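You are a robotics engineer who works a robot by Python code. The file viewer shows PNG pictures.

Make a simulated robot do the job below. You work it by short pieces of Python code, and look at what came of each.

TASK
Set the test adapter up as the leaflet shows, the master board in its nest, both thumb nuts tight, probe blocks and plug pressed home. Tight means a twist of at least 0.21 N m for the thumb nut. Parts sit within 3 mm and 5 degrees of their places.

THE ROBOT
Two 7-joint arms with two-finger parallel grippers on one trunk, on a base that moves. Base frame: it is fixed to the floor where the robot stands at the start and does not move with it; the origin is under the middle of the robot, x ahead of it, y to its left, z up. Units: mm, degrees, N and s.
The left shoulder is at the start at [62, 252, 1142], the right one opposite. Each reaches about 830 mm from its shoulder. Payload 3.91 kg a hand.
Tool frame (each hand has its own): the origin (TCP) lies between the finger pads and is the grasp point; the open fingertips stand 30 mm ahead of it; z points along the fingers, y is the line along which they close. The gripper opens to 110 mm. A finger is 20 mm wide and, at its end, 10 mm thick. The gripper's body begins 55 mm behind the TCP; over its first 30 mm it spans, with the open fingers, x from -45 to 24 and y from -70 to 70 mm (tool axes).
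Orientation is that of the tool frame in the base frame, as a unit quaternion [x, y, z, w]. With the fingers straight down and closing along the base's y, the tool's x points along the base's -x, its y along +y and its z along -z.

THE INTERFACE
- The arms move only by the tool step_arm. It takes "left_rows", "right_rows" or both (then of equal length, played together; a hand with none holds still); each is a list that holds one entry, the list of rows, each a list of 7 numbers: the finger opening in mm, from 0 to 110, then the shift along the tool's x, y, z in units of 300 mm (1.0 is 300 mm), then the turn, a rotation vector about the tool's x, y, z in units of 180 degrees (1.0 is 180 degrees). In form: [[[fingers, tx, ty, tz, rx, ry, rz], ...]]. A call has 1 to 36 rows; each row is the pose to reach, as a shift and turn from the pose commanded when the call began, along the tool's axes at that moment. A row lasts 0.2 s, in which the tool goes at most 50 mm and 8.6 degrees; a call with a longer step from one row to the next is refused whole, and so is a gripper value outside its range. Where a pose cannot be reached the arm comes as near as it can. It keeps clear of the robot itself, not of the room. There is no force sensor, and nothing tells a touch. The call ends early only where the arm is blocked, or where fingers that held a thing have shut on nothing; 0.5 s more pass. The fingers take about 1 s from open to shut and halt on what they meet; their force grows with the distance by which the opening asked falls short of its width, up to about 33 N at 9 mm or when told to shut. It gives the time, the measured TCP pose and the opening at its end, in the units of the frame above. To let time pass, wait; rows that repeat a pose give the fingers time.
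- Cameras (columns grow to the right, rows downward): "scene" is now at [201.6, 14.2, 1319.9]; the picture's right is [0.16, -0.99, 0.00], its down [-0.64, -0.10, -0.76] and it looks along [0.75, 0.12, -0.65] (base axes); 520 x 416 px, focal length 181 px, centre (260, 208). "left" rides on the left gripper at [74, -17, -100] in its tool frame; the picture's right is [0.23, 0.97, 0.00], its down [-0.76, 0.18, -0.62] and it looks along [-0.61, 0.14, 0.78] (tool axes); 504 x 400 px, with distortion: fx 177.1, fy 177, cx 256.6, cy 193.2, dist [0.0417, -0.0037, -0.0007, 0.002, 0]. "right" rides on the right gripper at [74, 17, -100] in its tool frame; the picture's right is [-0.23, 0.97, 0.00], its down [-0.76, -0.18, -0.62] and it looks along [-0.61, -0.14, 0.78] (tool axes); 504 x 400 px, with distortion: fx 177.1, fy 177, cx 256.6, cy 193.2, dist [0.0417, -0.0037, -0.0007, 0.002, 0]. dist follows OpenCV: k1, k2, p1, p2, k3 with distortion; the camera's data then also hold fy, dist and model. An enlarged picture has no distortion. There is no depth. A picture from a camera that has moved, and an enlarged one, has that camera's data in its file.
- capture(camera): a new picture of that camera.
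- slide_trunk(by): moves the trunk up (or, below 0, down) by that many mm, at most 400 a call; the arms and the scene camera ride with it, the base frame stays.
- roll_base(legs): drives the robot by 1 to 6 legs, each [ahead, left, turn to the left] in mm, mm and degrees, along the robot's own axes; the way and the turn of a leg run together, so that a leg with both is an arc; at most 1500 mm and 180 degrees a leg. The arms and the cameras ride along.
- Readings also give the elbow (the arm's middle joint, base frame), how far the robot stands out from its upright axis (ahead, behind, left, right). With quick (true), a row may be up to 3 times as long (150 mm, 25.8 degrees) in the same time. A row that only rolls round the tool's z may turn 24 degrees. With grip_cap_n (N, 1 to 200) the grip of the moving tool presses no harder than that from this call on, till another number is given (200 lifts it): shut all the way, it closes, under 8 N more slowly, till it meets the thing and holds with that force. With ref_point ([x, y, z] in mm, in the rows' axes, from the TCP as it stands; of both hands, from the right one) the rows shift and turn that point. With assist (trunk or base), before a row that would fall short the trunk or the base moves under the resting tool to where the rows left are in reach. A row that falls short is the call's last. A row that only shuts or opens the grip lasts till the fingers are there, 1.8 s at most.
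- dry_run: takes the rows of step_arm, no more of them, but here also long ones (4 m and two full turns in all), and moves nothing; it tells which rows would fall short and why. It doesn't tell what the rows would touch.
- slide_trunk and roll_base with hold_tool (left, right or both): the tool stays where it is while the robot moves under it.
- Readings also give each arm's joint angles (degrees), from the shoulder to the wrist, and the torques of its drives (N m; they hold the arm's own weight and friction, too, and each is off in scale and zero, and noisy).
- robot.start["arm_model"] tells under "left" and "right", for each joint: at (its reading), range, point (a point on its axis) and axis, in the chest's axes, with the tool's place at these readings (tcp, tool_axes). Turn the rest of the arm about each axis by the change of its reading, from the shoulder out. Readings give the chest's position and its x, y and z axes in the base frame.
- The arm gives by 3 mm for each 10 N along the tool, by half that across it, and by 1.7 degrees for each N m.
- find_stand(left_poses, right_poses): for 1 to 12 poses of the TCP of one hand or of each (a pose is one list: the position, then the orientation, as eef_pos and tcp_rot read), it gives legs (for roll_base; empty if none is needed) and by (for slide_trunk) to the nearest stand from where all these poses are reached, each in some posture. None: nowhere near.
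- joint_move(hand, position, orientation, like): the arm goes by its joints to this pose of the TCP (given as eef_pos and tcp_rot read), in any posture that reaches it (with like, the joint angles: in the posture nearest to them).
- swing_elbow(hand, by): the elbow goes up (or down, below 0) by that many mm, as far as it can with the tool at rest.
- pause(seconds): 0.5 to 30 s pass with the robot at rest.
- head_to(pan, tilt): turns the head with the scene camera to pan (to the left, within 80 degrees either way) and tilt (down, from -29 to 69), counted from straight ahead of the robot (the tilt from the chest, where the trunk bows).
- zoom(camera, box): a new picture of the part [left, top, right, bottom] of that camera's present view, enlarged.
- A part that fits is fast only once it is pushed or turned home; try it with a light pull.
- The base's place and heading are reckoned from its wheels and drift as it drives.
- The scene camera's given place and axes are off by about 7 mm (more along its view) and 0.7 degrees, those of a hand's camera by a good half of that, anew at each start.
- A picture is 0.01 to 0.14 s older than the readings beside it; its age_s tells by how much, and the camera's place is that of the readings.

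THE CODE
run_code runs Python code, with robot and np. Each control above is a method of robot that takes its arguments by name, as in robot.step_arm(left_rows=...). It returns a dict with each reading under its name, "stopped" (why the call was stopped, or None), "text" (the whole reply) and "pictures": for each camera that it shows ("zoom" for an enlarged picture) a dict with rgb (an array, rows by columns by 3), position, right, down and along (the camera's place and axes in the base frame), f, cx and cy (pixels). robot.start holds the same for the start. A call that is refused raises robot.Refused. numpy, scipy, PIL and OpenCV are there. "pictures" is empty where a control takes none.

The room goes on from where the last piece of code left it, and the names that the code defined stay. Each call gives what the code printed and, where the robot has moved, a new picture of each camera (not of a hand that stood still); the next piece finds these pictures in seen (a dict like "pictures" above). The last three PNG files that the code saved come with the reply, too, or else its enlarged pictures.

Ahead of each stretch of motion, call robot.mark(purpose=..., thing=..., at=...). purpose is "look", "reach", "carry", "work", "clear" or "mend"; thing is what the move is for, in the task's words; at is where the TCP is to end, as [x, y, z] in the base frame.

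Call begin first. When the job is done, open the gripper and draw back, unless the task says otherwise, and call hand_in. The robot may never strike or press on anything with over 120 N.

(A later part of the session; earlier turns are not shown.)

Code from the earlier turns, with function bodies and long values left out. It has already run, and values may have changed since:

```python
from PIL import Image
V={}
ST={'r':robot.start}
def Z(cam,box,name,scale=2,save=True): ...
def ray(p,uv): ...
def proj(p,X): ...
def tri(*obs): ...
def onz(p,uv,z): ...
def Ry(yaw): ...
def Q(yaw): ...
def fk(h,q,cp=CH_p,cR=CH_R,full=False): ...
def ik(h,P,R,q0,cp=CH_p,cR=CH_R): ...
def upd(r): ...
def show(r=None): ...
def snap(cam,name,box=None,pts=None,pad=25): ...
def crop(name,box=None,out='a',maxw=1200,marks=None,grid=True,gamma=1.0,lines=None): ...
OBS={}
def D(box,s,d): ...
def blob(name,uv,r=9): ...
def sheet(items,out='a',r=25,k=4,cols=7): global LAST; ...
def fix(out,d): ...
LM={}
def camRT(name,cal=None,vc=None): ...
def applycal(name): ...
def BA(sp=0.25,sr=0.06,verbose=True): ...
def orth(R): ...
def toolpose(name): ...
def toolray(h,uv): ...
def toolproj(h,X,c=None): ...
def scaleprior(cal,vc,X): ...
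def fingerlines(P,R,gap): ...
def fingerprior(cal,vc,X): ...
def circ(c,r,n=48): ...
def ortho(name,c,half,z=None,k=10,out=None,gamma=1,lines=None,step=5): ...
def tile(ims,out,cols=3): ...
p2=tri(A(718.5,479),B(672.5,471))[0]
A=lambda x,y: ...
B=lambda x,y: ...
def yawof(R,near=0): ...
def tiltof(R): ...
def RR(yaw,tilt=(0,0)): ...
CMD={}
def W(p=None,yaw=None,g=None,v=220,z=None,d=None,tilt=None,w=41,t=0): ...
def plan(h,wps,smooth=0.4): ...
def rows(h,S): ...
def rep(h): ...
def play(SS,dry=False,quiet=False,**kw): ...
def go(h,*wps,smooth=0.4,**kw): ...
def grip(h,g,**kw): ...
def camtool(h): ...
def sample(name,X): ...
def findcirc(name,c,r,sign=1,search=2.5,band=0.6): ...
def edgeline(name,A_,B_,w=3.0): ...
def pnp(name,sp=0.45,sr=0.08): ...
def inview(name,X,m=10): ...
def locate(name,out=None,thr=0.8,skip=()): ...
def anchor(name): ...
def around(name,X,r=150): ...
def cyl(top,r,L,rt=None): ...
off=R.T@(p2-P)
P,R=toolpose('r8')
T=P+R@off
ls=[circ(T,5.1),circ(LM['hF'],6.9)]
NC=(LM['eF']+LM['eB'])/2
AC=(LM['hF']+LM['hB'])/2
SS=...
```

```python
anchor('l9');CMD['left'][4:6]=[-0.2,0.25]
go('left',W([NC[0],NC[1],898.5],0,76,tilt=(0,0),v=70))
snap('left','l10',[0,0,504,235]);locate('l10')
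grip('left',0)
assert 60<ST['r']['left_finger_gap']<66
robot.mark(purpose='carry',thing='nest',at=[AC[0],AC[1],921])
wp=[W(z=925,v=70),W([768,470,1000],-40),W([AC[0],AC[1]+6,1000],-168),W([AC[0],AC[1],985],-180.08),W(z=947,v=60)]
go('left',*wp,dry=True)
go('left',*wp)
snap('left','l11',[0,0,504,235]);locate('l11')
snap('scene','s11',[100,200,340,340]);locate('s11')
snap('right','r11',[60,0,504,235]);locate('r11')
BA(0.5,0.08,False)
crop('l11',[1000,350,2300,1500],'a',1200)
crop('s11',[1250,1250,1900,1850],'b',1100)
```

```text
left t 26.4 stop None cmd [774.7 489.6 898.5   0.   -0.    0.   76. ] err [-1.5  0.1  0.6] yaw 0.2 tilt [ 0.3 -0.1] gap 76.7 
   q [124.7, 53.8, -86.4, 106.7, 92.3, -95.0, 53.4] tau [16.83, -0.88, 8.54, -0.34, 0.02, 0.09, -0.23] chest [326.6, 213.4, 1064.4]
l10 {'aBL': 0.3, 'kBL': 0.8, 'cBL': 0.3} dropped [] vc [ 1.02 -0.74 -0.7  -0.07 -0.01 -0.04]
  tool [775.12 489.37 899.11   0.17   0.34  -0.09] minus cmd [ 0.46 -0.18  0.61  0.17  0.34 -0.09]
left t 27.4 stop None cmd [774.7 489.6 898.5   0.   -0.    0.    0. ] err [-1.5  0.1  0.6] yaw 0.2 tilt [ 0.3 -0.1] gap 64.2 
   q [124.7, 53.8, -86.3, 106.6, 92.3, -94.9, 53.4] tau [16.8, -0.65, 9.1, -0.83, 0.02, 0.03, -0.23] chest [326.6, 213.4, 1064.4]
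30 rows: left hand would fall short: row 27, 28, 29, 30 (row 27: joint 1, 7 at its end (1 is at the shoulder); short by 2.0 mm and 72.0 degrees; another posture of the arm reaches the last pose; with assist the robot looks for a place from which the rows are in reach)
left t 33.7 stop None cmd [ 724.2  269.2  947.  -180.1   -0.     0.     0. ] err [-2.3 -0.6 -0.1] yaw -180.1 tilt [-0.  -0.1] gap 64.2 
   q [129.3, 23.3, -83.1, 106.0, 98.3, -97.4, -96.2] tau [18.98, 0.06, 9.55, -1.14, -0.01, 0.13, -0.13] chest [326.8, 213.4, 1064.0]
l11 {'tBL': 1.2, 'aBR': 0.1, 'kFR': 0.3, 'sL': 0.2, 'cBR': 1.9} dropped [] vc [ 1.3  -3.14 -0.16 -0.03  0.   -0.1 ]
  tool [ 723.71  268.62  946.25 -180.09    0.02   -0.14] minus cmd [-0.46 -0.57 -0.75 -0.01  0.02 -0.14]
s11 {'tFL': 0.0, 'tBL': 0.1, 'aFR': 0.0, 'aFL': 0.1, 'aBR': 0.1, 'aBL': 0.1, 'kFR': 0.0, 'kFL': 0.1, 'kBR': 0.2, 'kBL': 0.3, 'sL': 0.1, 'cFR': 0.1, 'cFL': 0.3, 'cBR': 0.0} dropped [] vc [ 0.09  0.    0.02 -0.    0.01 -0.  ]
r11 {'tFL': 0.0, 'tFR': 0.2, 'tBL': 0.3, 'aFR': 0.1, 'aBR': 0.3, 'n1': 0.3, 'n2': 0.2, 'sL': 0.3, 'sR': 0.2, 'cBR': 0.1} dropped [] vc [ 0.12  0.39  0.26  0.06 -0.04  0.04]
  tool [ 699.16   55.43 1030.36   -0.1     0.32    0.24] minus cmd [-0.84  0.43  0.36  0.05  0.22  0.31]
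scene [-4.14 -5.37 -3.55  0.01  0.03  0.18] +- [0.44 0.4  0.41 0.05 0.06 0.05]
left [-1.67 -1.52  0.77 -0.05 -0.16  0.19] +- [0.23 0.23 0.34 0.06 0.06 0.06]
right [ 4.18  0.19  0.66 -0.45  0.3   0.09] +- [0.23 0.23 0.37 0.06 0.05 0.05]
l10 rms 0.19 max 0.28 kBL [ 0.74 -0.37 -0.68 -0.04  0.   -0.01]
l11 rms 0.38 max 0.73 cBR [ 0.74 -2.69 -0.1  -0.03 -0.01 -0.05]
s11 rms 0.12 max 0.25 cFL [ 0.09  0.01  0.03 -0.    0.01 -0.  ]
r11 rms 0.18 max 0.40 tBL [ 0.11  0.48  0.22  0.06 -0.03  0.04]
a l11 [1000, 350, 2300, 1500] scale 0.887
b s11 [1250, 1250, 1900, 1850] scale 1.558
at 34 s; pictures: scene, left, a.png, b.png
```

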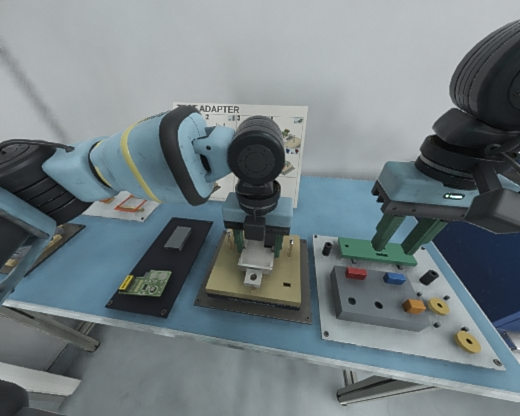

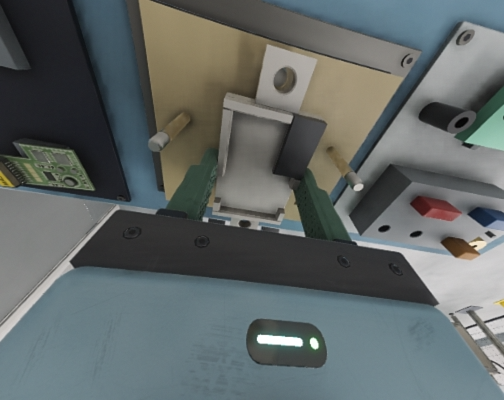

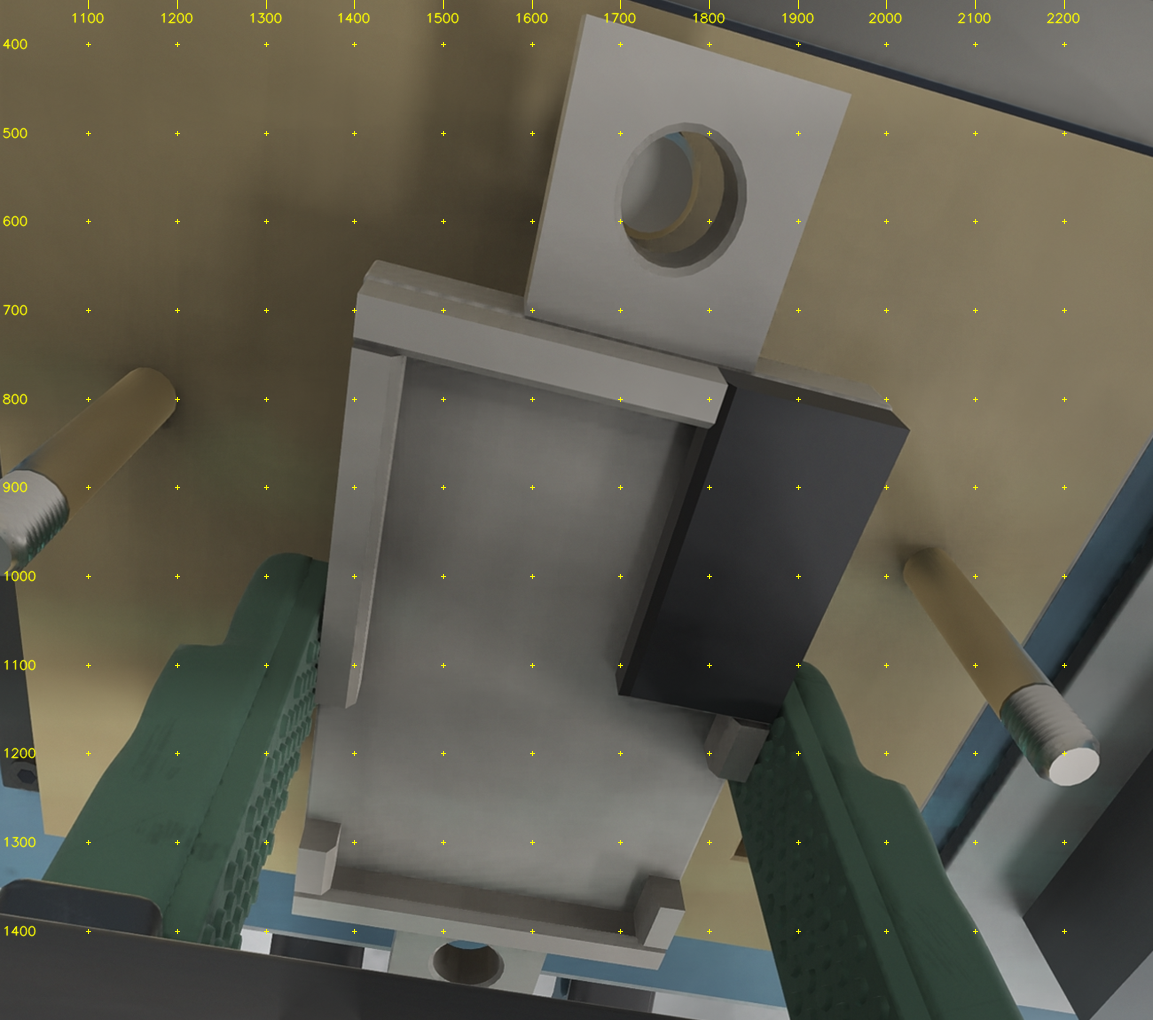

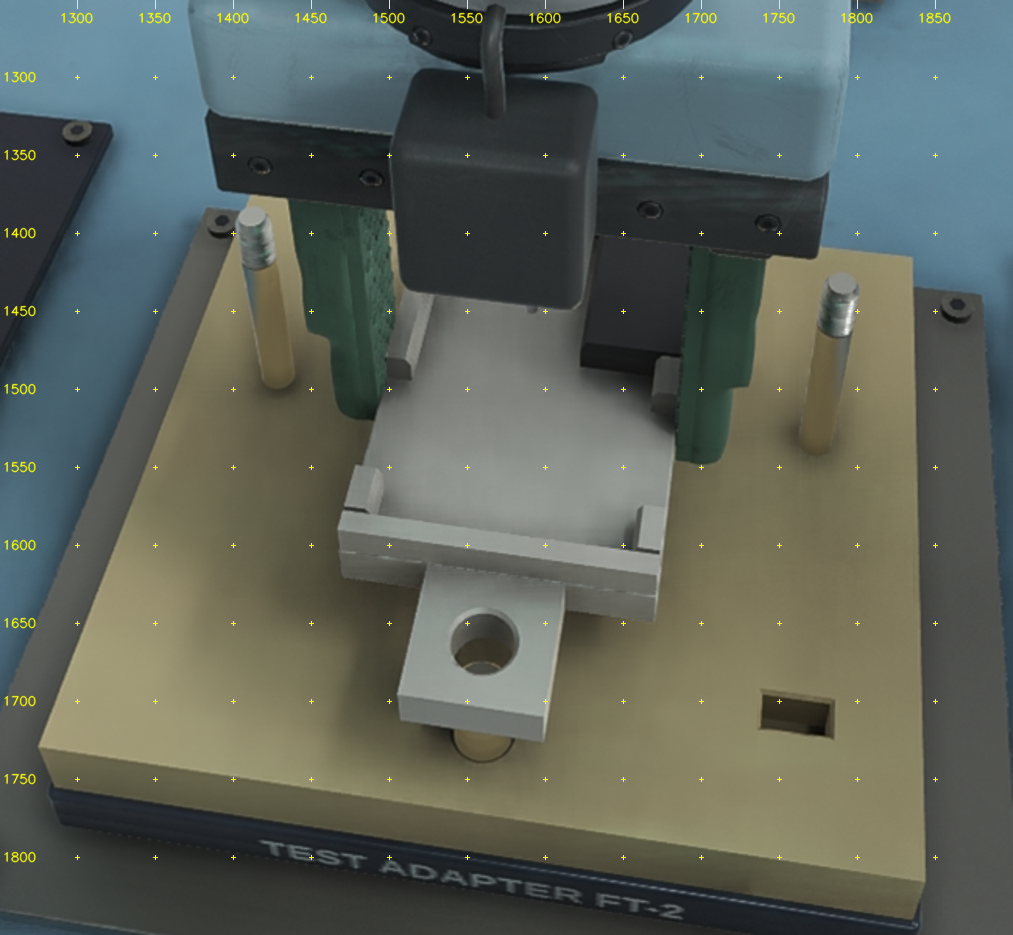

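```python
OBS['l11']['stR']=np.array([1000+1074/.8869,350+766.5/.8869])
pnp.__defaults__=(1.0,0.08)
BA(0.9,0.08,False)
print(toolpose('l11')[0],toolpose('l10')[0])
A=lambda x,y:('s11',(1250+x/1.5583,1250+y/1.5583));B=lambda x,y:('l11',(1000+x/.8869,350+y/.8869))
print('front ear',tri(A(484,641),B(466,964)),LM['hF'])
print('wall corners',tri(A(338,529),B(292,912)),tri(A(658,573),B(660,970)))
P0,R0_=toolpose('l10');P,R=toolpose('l11')
eR=P+R@R0_.T@(LM['eF']-P0);eN=P+R@R0_.T@(LM['eB']-P0);print(eR,eN,LM['hB'])
tile([ortho('l11',eR,16,k=14,lines=[circ(eR,7.2)]),ortho('l11',LM['hB']+[0,0,18.2],16,k=14,lines=[circ(LM['hB'],5.1)]),ortho('s11',eN,16,k=14,lines=[circ(eN,7.2)]),ortho('l11',eN,16,k=14,lines=[circ(eN,7.2)]),ortho('r11',eN,16,k=14,lines=[circ(eN,7.2)]),ortho('r11',eR,16,k=14,lines=[circ(eR,7.2)])],'a')
```

```text
scene [-3.93 -5.16 -3.32  0.02  0.02  0.15] +- [0.57 0.51 0.55 0.05 0.07 0.06]
left [-1.69 -1.44  1.04 -0.05 -0.14  0.15] +- [0.24 0.23 0.37 0.05 0.06 0.07]
right [ 3.87  0.11  0.96 -0.46  0.32  0.06] +- [0.23 0.24 0.38 0.06 0.06 0.06]
l10 rms 0.09 max 0.11 kBL [ 0.54 -0.67 -0.79 -0.03  0.01  0.  ]
l11 rms 0.22 max 0.31 cBR [ 1.13 -3.02 -0.18  0.   -0.   -0.06]
s11 rms 0.11 max 0.24 cFL [ 0.11  0.03  0.07 -0.    0.01 -0.  ]
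r11 rms 0.16 max 0.34 tBL [ 0.25  0.7   0.28  0.04 -0.03  0.03]
[723.56505216 268.75116782 946.21641632] [774.59358843 489.57981859 899.01967784]
front ear (array([661.6, 268.9, 923.2]), [0.2, 0.2]) [660.72607502 269.48196264 888.67540767]
wall corners (array([676.7, 301. , 931.1]), [0.1, 0.1]) (array([676.5, 236.5, 931.1]), [0.1, 0.1])
[787.47254269 268.3538056  923.67283   ] [661.04847838 268.71772617 923.14852148] [787.0468683  269.51888156 888.53444867]
at 34 s; pictures: a.png
```

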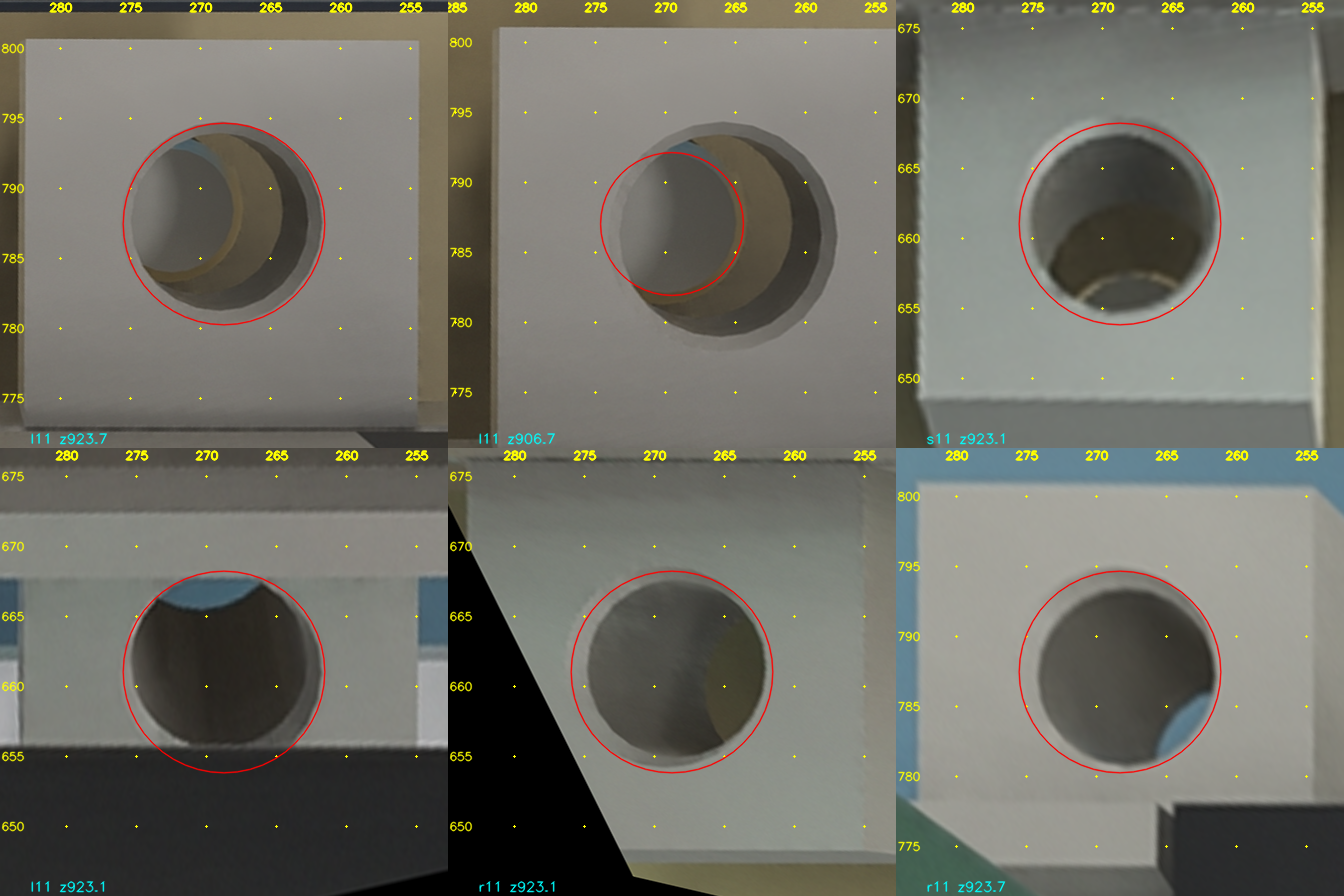

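```python
go('left',W(d=[-0.4,0.97,-3],yaw=CMD['left'][3]+0.29,v=15),W(d=[0,0,-21.9],v=22))
snap('left','l12',[0,0,504,235]);locate('l12')
snap('scene','s12',[100,200,340,340]);locate('s12')
P,R=toolpose('l12')
eR=P+R@R0_.T@(LM['eF']-P0);eN=P+R@R0_.T@(LM['eB']-P0);print(eR,eN)
crop('s12',[1250,1250,1900,1850],'b',1100,lines=[circ(eN,7.2)])
```

```text
left t 35.8 stop None cmd [ 723.8  270.2  922.1 -179.8   -0.     0.     0. ] err [-1.5  0.   0.4] yaw -179.9 tilt [ 0.2 -0.1] gap 64.2 
   q [127.0, 23.7, -84.6, 107.2, 95.6, -95.9, -95.6] tau [17.99, 0.59, 9.06, -0.32, 0.02, -0.33, -0.34] chest [326.8, 213.1, 1064.0]
l12 {'aBR': 0.1, 'kFR': 0.4, 'stR': 0.4, 'cBR': 0.4} dropped [] vc [ 1.   -2.09  0.64  0.01  0.04  0.03]
  tool [ 722.67  270.11  921.9  -179.84    0.35   -0.18] minus cmd [-1.11 -0.06 -0.2  -0.05  0.35 -0.18]
s12 {'tFL': 0.1, 'tBL': 0.1, 'aFR': 0.1, 'aFL': 0.1, 'aBR': 0.1, 'kFR': 0.0, 'kFL': 0.0, 'kBR': 0.1, 'kBL': 0.2, 'sL': 0.1, 'cFR': 0.1, 'cFL': 0.2, 'cBR': 0.2} dropped [] vc [0.03 0.04 0.06 0.   0.01 0.  ]
[786.59023508 270.06922587 899.40264191] [660.16610934 269.9494881  898.78825725]
b s12 [1250, 1250, 1900, 1850] scale 1.558
at 36 s; pictures: scene, left, b.png
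```

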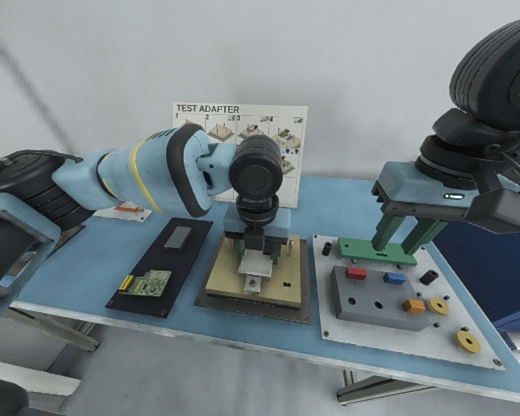

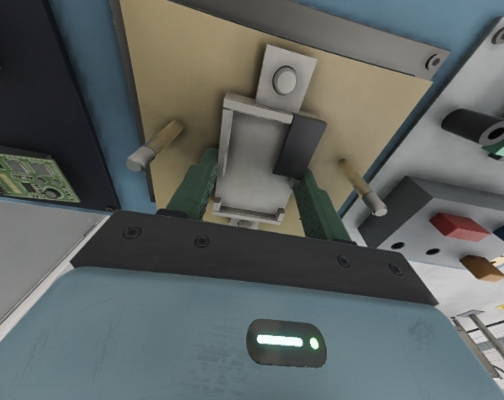

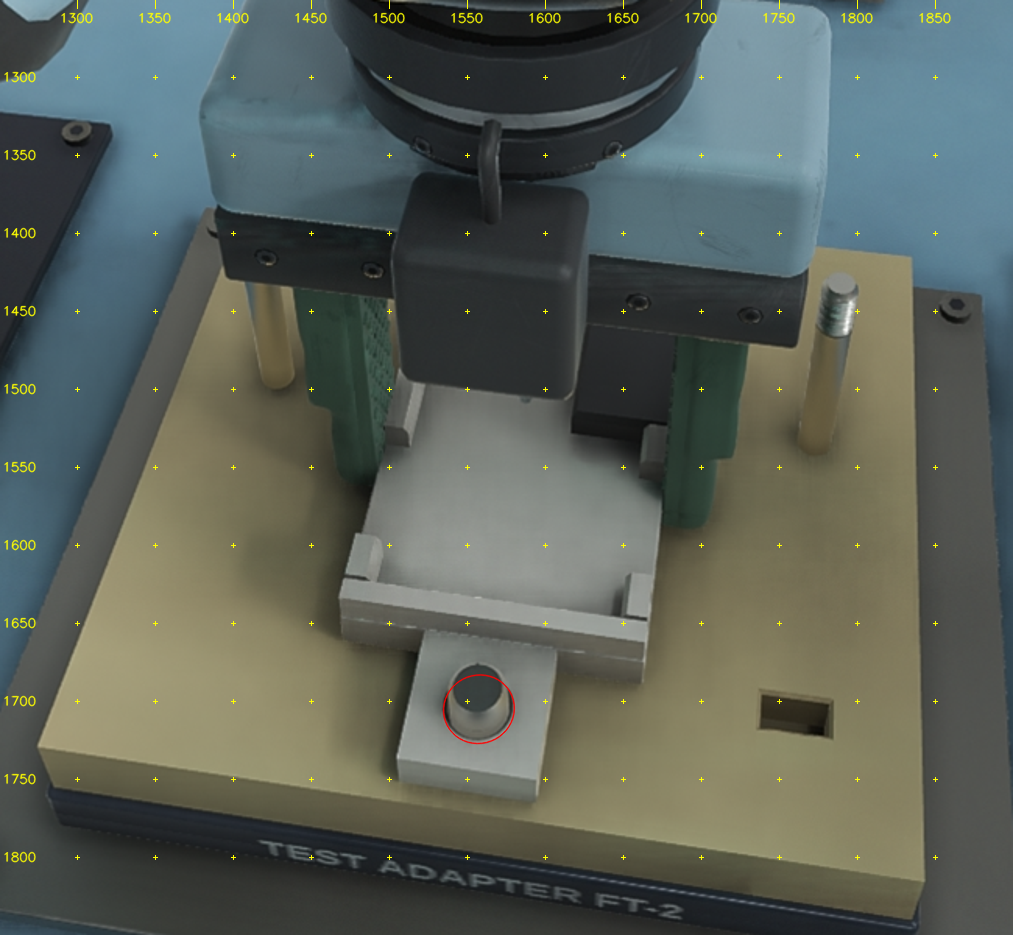

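```python
B=lambda x,y:('l1',(1560+x/1.678,660+y/1.678))
A=lambda x,y:('s1',(700+x/2.277,1260+y/2.277))
print(tri(A(450,956),B(553,328)),tri(A(326,1104),B(636,179)),tri(A(675,1159),B(286,95)))
zb=870.5
bc={k:onz(*B(*uv),zb) for k,uv in dict(FR=(279,86),FL=(830,170),BR=(212,428),BL=(487,466)).items()};print(bc)
tile([crop(n,around(n,np.array([645,488,868.]),r),None,750,gamma=0.6) for n,r in[('l12',330),('s12',190),('r8',330)]],'a')
Image.fromarray(V['s0a']['img'][380:540,60:340]).resize((1120,640),Image.BICUBIC).save('b.png')
tile([ortho(n,[648,492,zb],(36,48),k=10,step=10,gamma=0.6) for n in('l1','s12')],'c')
```

```text
(array([647.4, 501.2, 871.7]), [0.1, 0.1]) (array([624. , 504.9, 871.3]), [0.1, 0.1]) (array([624.5, 450.2, 871. ]), [0.0, 0.0])
{'FR': array([623.7, 448.9, 870.5]), 'FL': array([616.5, 533.1, 870.5]), 'BR': array([675.5, 453.2, 870.5]), 'BL': array([671.6, 499.6, 870.5])}
at 36 s; pictures: a.png, b.png, c.png
```

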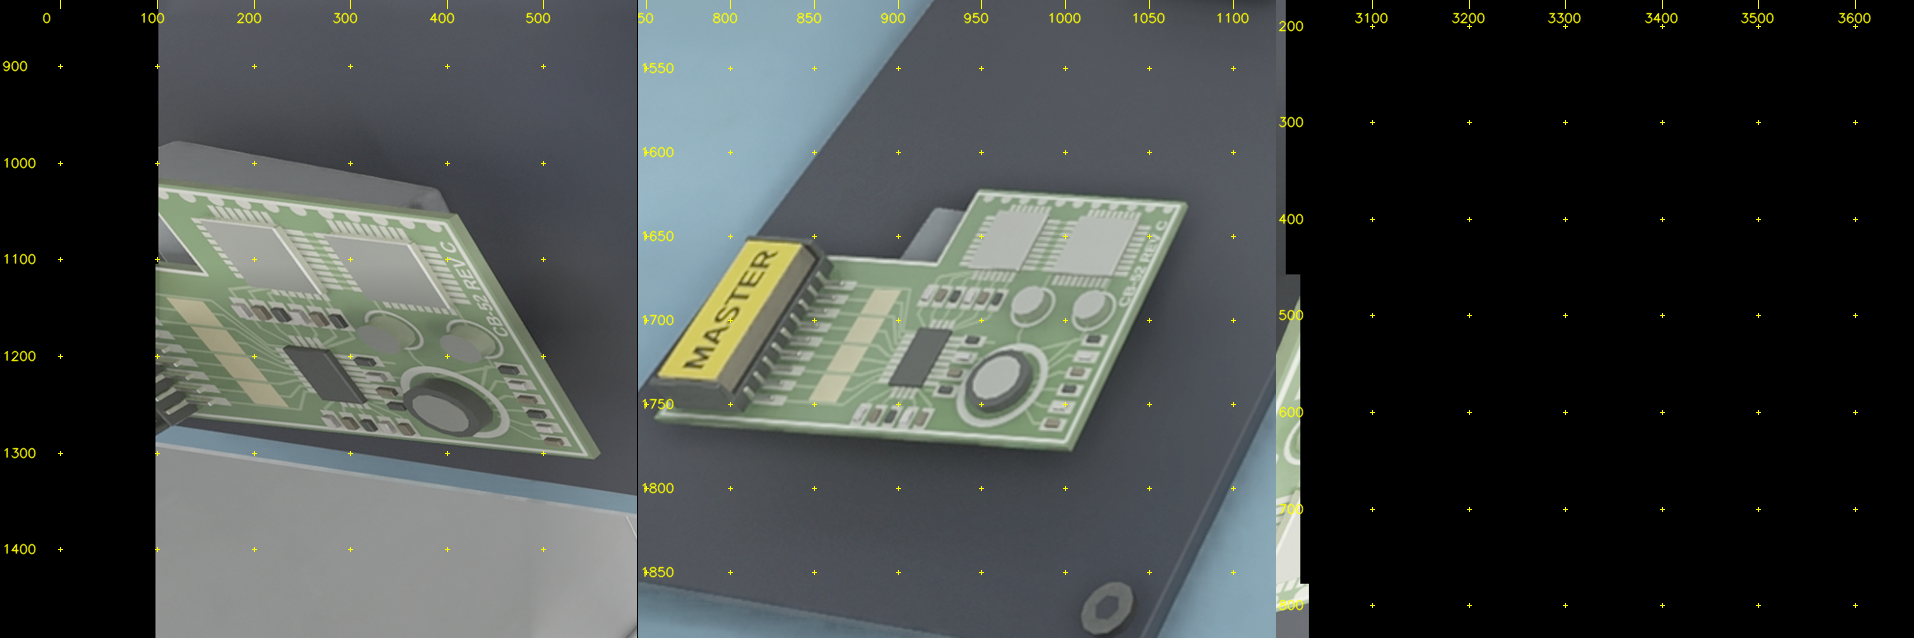

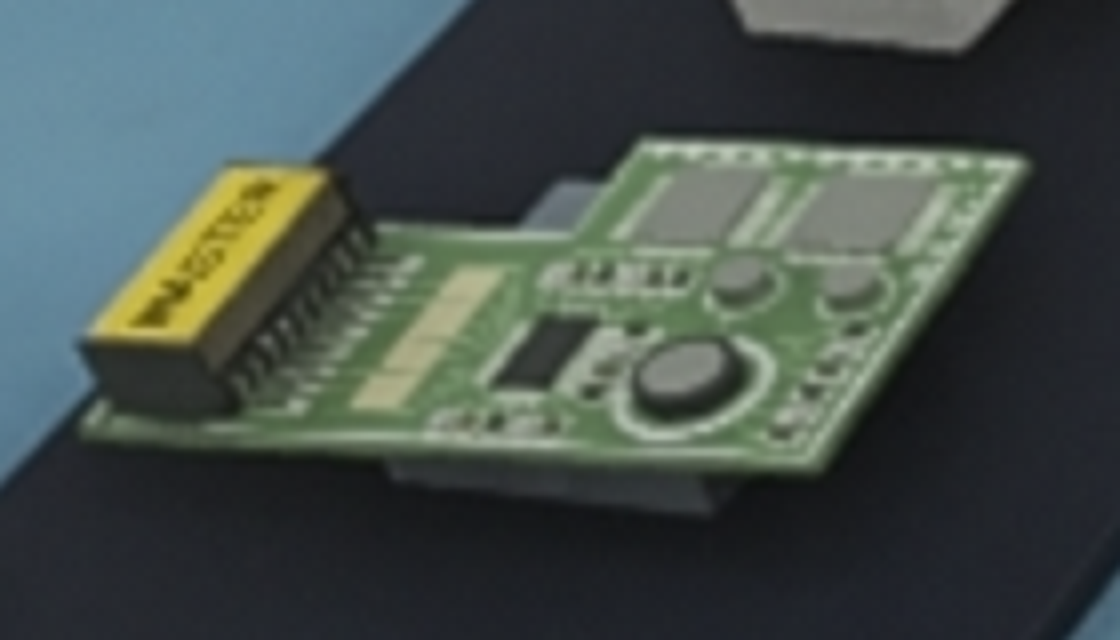

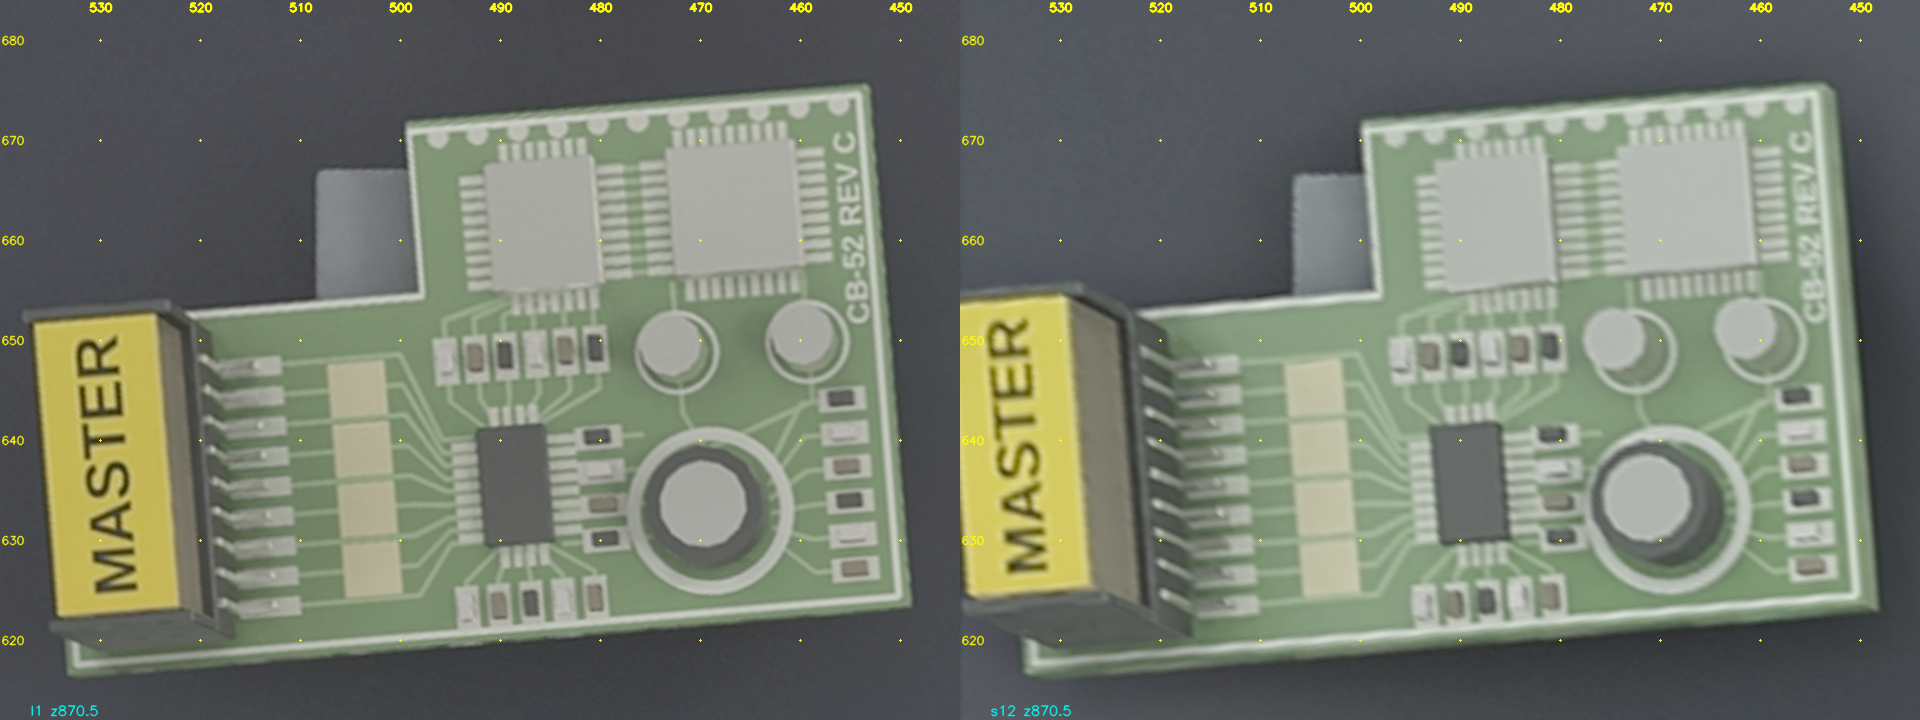

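```python
CMD['left'][:6]+=[-0.5,-0.2,-0.2,0,0.2,-0.12]
robot.mark(purpose='clear',thing='nest',at=[723,270,995])
grip('left',74,quiet=True)
robot.mark(purpose='reach',thing='master board',at=[647.7,474.2,897.5])
wp=[W(z=1000,v=130),W([690,380,995],-128),W([647.7,474.2,945],-85.4,68,tilt=(0,0)),W(z=915,v=70)]
rr=robot.dry_run(left_rows=rows('left',plan('left',wp)))['text'];print(rr);assert 'every row' in rr
go('left',*wp)
snap('left','l13',[0,0,504,235]);locate('l13')
snap('scene','s13',[100,200,340,340]);locate('s13')
snap('right','r13',[60,0,504,235]);locate('r13')
crop('l13',[900,400,2300,1500],'a',1100,lines=fingerlines(*toolpose('l13'),68))
tile([ortho(n,[724,269.5,898.7],(80,42),k=7,step=10) for n in('s13','r13')]+[ortho('l13',[648,492,871.1],(36,48),k=7,step=10,gamma=0.6)],'c')
```

```text
every row is in reach
left t 40.5 stop None cmd [647.7 474.2 915.  -85.4   0.    0.   68. ] err [-0.3  0.7  0.1] yaw -85.7 tilt [-0.1  0.2] gap 68.4 
   q [132.4, 64.6, -89.5, 133.8, 99.5, -93.7, -15.8] tau [11.59, -2.53, 7.37, -2.22, 0.08, 0.04, -0.23] chest [327.5, 214.5, 1063.8]
l13 {'aFL': 0.1, 'kFL': 0.1, 'kBR': 0.1} dropped [] vc [ 0.52  0.69 -0.06  0.01 -0.01 -0.03]
  tool [647.67 475.6  914.8  -85.63  -0.11   0.2 ] minus cmd [-0.03  1.4  -0.2  -0.23 -0.11  0.2 ]
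s13 {'tFL': 0.1, 'tBL': 0.1, 'aFR': 0.1, 'aFL': 0.1, 'aBR': 0.1, 'aBL': 0.1, 'kFR': 0.0, 'kFL': 0.1, 'kBR': 0.1, 'kBL': 0.1, 'sL': 0.1, 'cFR': 0.1, 'cFL': 0.3, 'cBR': 0.2} dropped [] vc [ 0.02  0.02  0.08 -0.    0.   -0.  ]
r13 {'tFL': 0.1, 'tFR': 0.1, 'tBL': 0.3, 'aFR': 0.1, 'aBR': 0.3, 'n1': 0.1, 'n2': 0.1, 'sL': 0.1, 'sR': 0.1, 'cFR': 0.3, 'cBR': 0.2, 'cBL': 0.3} dropped [] vc [ 0.25  0.58  0.29  0.07 -0.03  0.03]
  tool [ 699.19   55.61 1030.48   -0.11    0.33    0.24] minus cmd [-0.81  0.61  0.48  0.04  0.22  0.3 ]
a l13 [900, 400, 2300, 1500] scale 0.786
at 41 s; pictures: scene, left, a.png
```

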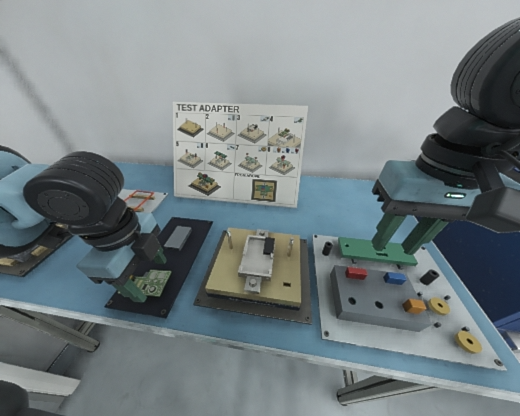

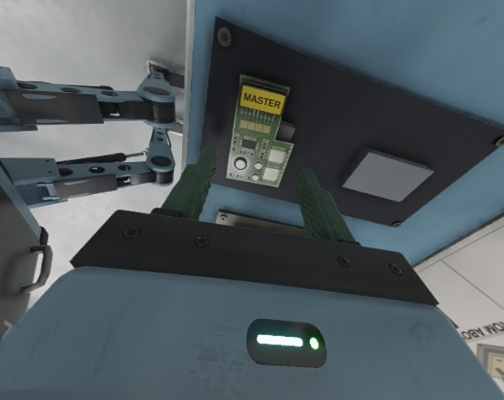

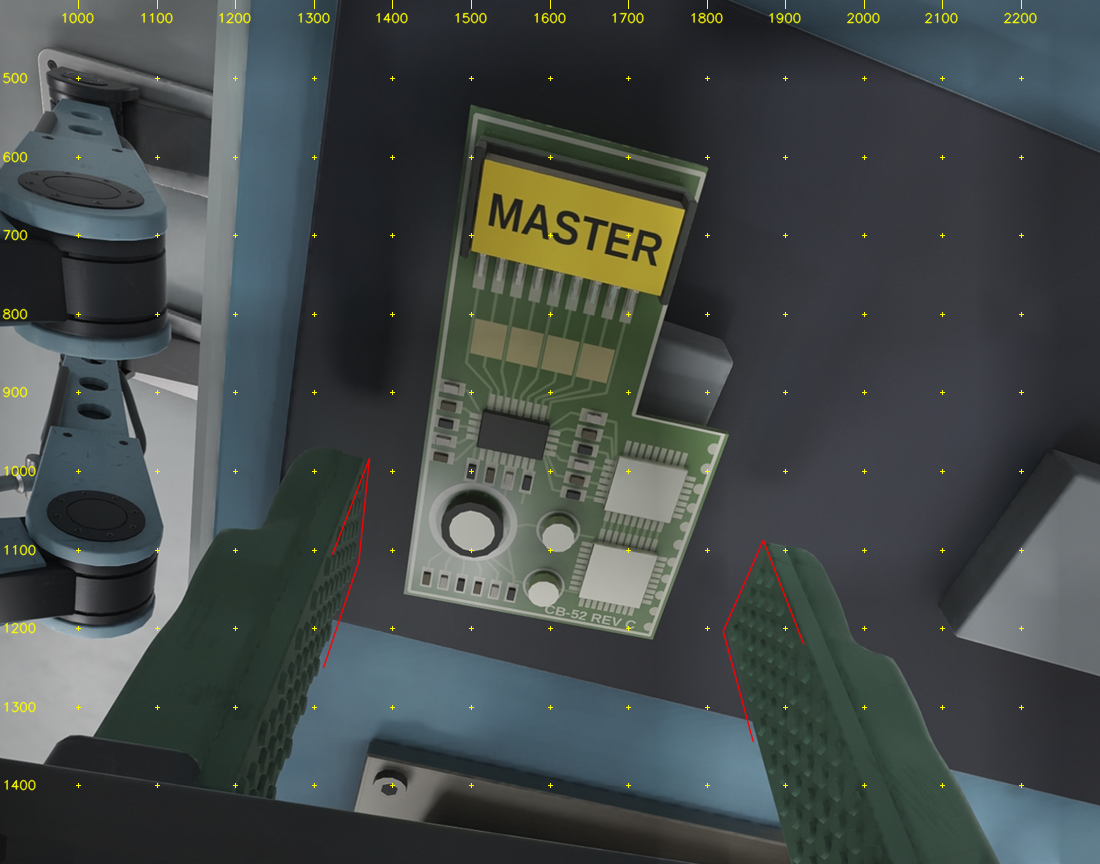

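View /workdir/runs/start0/c.png

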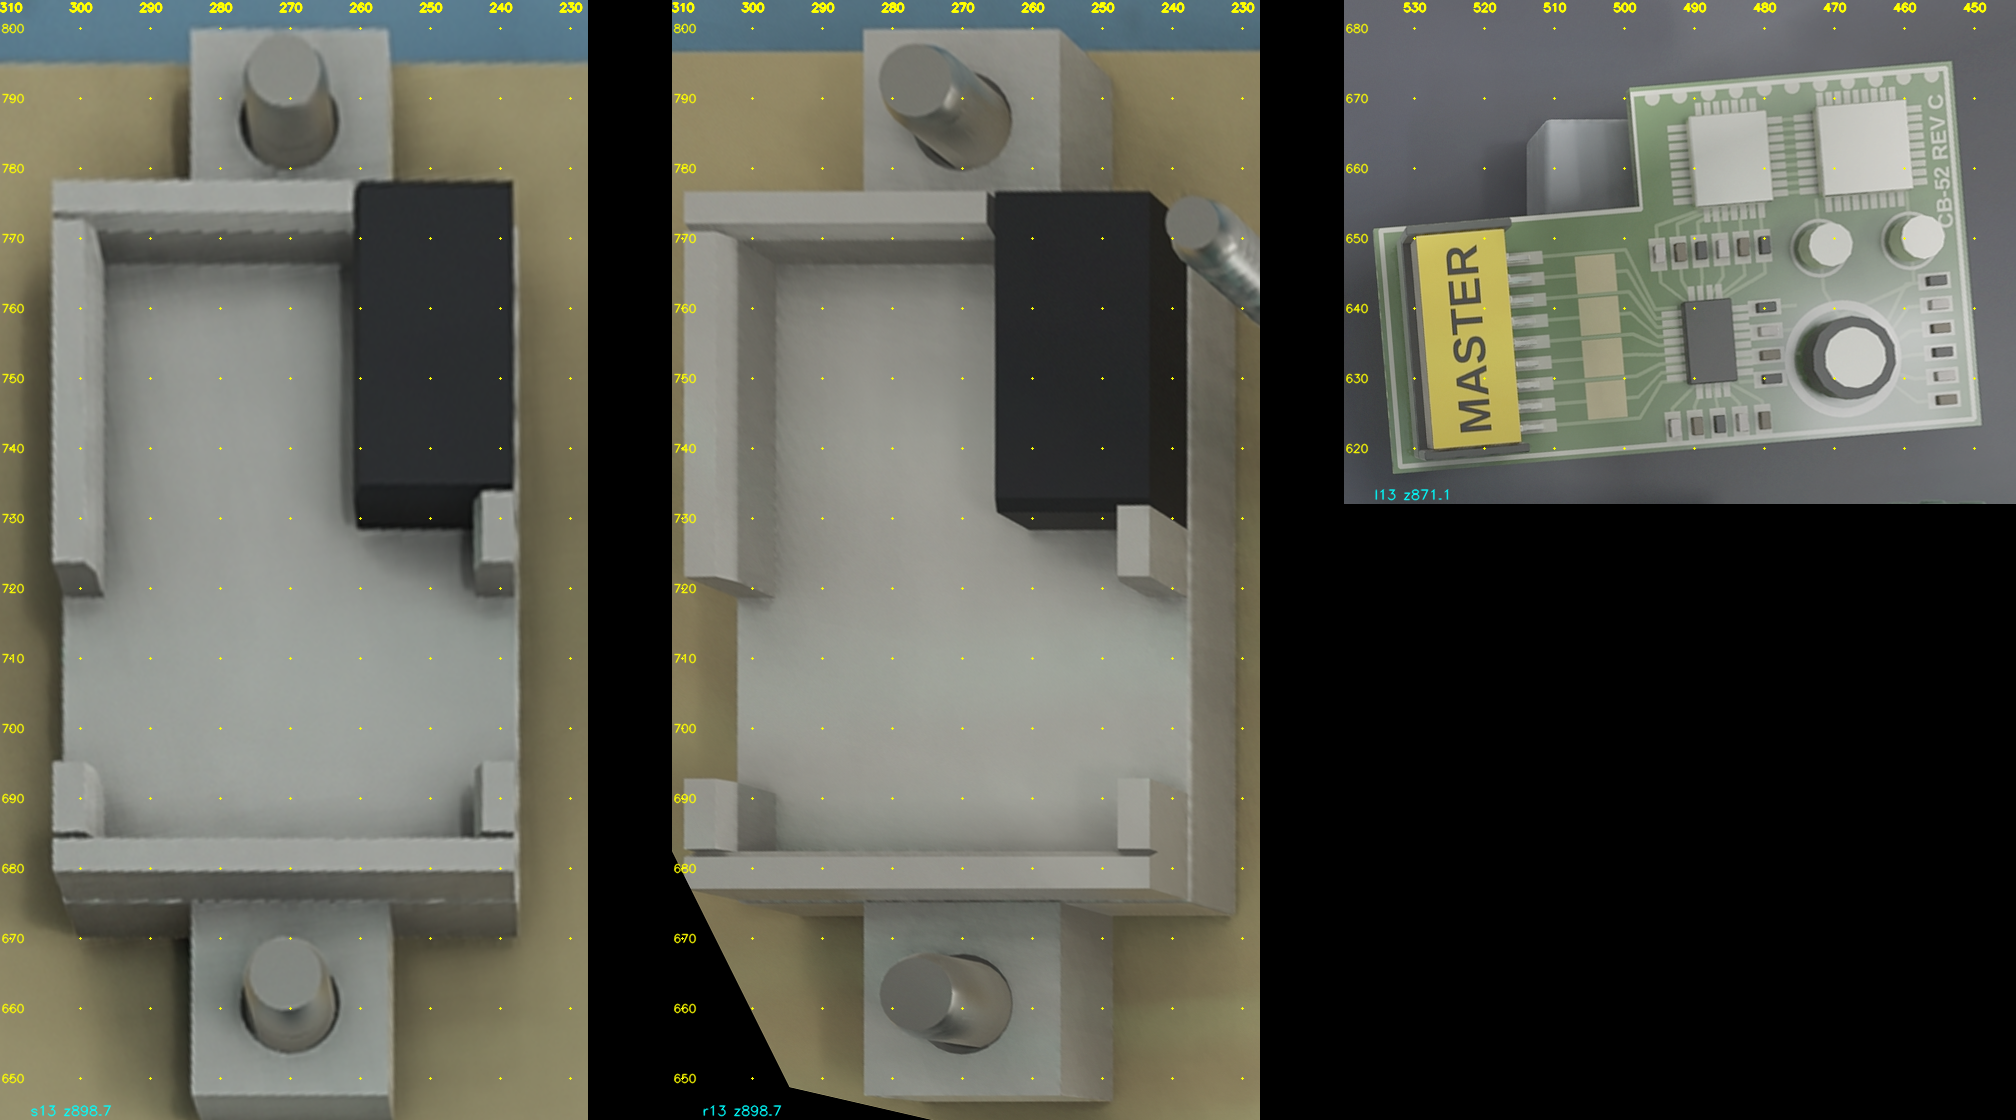

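```python
C=lambda x,y:('l13',(900+x/.7857,400+y/.7857))
bc={}
for k,b,c in [('FR',(279,86),(404,594)),('FL',(830,170),(470,105)),('BR',(212,428),(653,639)),('BL',(487,466),(728,433))]:
    t=tri(B(*b),C(*c));bc[k]=t[0];print(k,t)
print(tri(A(450,956),B(553,328),C(608,383)),tri(A(326,1104),B(636,179),C(474,317)))
```

```text
FR (array([623.5, 448.9, 871. ]), [0.1, 0.1])
FL (array([616.3, 532.9, 871. ]), [0.1, 0.1])
BR (array([675.4, 453.2, 870.7]), [0.0, 0.0])
BL (array([671.3, 499.4, 871. ]), [0.1, 0.1])
(array([647.8, 501.5, 871. ]), [0.2, 0.2, 0.3]) (array([624. , 505.1, 871. ]), [0.2, 0.1, 0.3])
at 41 s; pictures: none, as the robot has not moved
```

```python
anchor('l13');CMD['left'][4:6]*=0.5
go('left',W([647.5,474.1,897.6],-85.15,62,tilt=(0,0),v=45))
snap('left','l14',[0,0,504,235]);locate('l14')
P0,R0_=toolpose('l14');assert abs(P0[2]-897.6)<0.9
grip('left',46)
assert 48<ST['r']['left_finger_gap']<54
snap('left','l14b',[0,0,504,235]);locate('l14b')
u_=np.array([-np.sin(np.radians(4.85)),np.cos(np.radians(4.85)),0]);w_=np.array([-u_[1],u_[0],0])
BO=np.array([[-42,26,0],[42,26,0],[42,-8.8,0],[4.3,-8.8,0],[4.3,-26,0],[-42,-26,0],[-42,26,0]])
BW=np.array([645.85,493.05,871])+BO[:,:1]*u_+BO[:,1:2]*w_
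BT=(BW-P0)@R0_;print(BT.round(2))
tile([crop(n,[1250,450,2000,1300],None,900,lines=[BW]) for n in('l14','l14b')],'a')
```

```text
left t 41.7 stop None cmd [647.5 474.1 897.6 -85.2  -0.    0.   62. ] err [-1.6 -0.6  0.3] yaw -85.2 tilt [-0.1 -0.2] gap 62.4 
   q [130.1, 64.6, -90.6, 134.8, 96.2, -91.9, -14.6] tau [11.4, -0.84, 7.18, -1.5, 0.01, 0.09, -0.22] chest [327.6, 214.5, 1063.8]
l14 {'kFL': 0.1} dropped [] vc [ 0.93 -0.07 -0.13 -0.   -0.01  0.  ]
  tool [646.85 473.36 897.41 -85.15  -0.1   -0.29] minus cmd [-0.65 -0.74 -0.19 -0.   -0.1  -0.29]
left t 42.5 stop None cmd [647.5 474.1 897.6 -85.2  -0.    0.   46. ] err [-1.6 -0.5  0.3] yaw -84.6 tilt [ 0.  -0.3] gap 51.2 
   q [130.1, 64.6, -90.5, 134.8, 96.2, -91.9, -14.1] tau [12.12, -1.58, 7.62, -1.24, 0.12, -0.03, -0.14] chest [327.5, 214.5, 1063.8]
l14b {'kFL': 0.0} dropped [] vc [ 0.71  0.19 -0.09  0.   -0.01 -0.  ]
  tool [646.82 473.37 897.5  -84.63  -0.08  -0.24] minus cmd [-0.68 -0.73 -0.1   0.52 -0.08 -0.24]
[[-22.24 -25.46  26.34]
 [ 61.76 -25.46  26.16]
 [ 61.76   9.34  26.33]
 [ 24.06   9.34  26.41]
 [ 24.06  26.54  26.49]
 [-22.24  26.54  26.59]
 [-22.24 -25.46  26.34]]
at 43 s; pictures: scene, left, a.png
```

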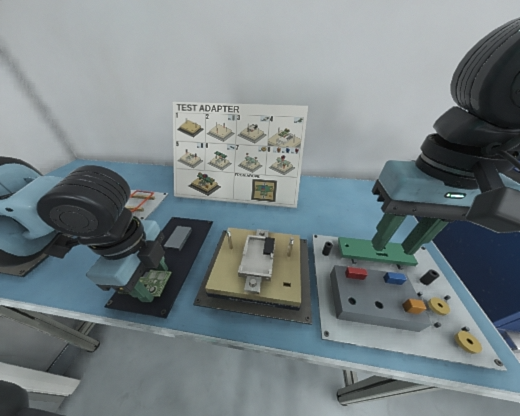

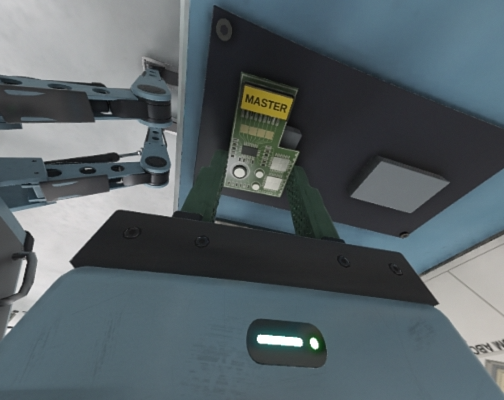

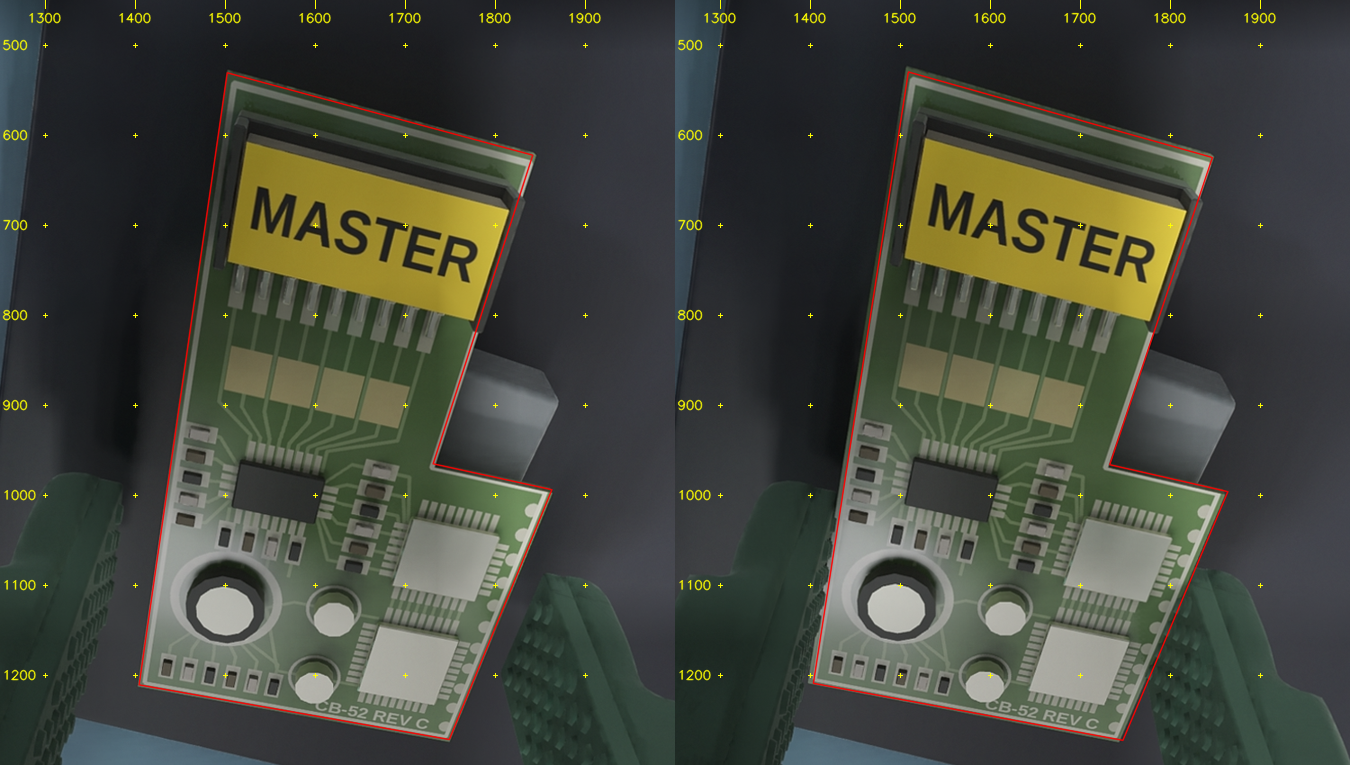

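```python
robot.mark(purpose='carry',thing='master board',at=[703.9,269.9,929.3])
go('left',W(z=925,v=70),W([655,450,990],-105),W([702,275,990],-172),W([704.3,269.9,975],-180),W(z=942,v=55))
snap('left','l15',[0,0,504,235]);locate('l15')
snap('scene','s15',[100,200,340,340]);locate('s15')
snap('right','r15',[60,0,504,235]);locate('r15')
BT[:,1]-=0.54
P,R=toolpose('l15');BN=P+BT@R.T;print(BN.round(2))
crop('l15',[1150,450,2200,1400],'a',1100,lines=[BN])
tile([crop('s15',[1420,1400,1740,1740],None,850,lines=[BN]),crop('r15',around('r15',BN.mean(0),260),None,850,lines=[BN])],'b')
```

```text
left t 46.6 stop None cmd [ 704.3  269.9  942.  -180.    -0.     0.    46. ] err [-0.7 -1.4  0.4] yaw -179.7 tilt [ 0. -0.] gap 51.2 
   q [128.7, 23.7, -82.6, 109.9, 98.5, -97.2, -92.3] tau [17.75, 0.2, 8.69, -1.27, 0.02, 0.14, -0.2] chest [327.4, 214.5, 1064.3]
l15 {'aBR': 0.1, 'kFR': 0.3, 'sL': 0.2, 'stR': 0.5, 'cFL': 0.3, 'cBR': 0.5} dropped [] vc [ 0.44 -0.16  0.07 -0.05 -0.04 -0.1 ]
  tool [ 704.48  267.76  942.17 -179.66   -0.07   -0.02] minus cmd [ 0.18 -2.14  0.17  0.34 -0.07 -0.02]
s15 {'tFL': 0.1, 'tBL': 0.2, 'aFR': 0.1, 'aFL': 0.1, 'aBR': 0.0, 'kFR': 0.0, 'kFL': 0.0, 'kBR': 0.1, 'kBL': 0.1, 'sL': 0.1, 'cFR': 0.1, 'cFL': 0.2, 'cBR': 0.1} dropped [] vc [ 0.02  0.04  0.1   0.    0.01 -0.  ]
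r15 {'tFL': 0.0, 'tFR': 0.2, 'tBL': 0.3, 'aFR': 0.1, 'aBR': 0.1, 'n1': 0.1, 'n2': 0.1, 'sL': 0.1, 'sR': 0.1, 'cBR': 0.1} dropped [] vc [ 0.25  0.69  0.28  0.04 -0.03  0.03]
  tool [ 699.17   55.78 1030.37   -0.11    0.3     0.25] minus cmd [-0.83  0.78  0.37  0.05  0.19  0.31]
[[682.1  293.6  915.78]
 [766.1  294.1  915.99]
 [766.3  259.3  915.87]
 [728.61 259.08 915.78]
 [728.71 241.88 915.72]
 [682.41 241.6  915.6 ]
 [682.1  293.6  915.78]]
a l15 [1150, 450, 2200, 1400] scale 0.984
at 47 s; pictures: scene, left, a.png, b.png
```

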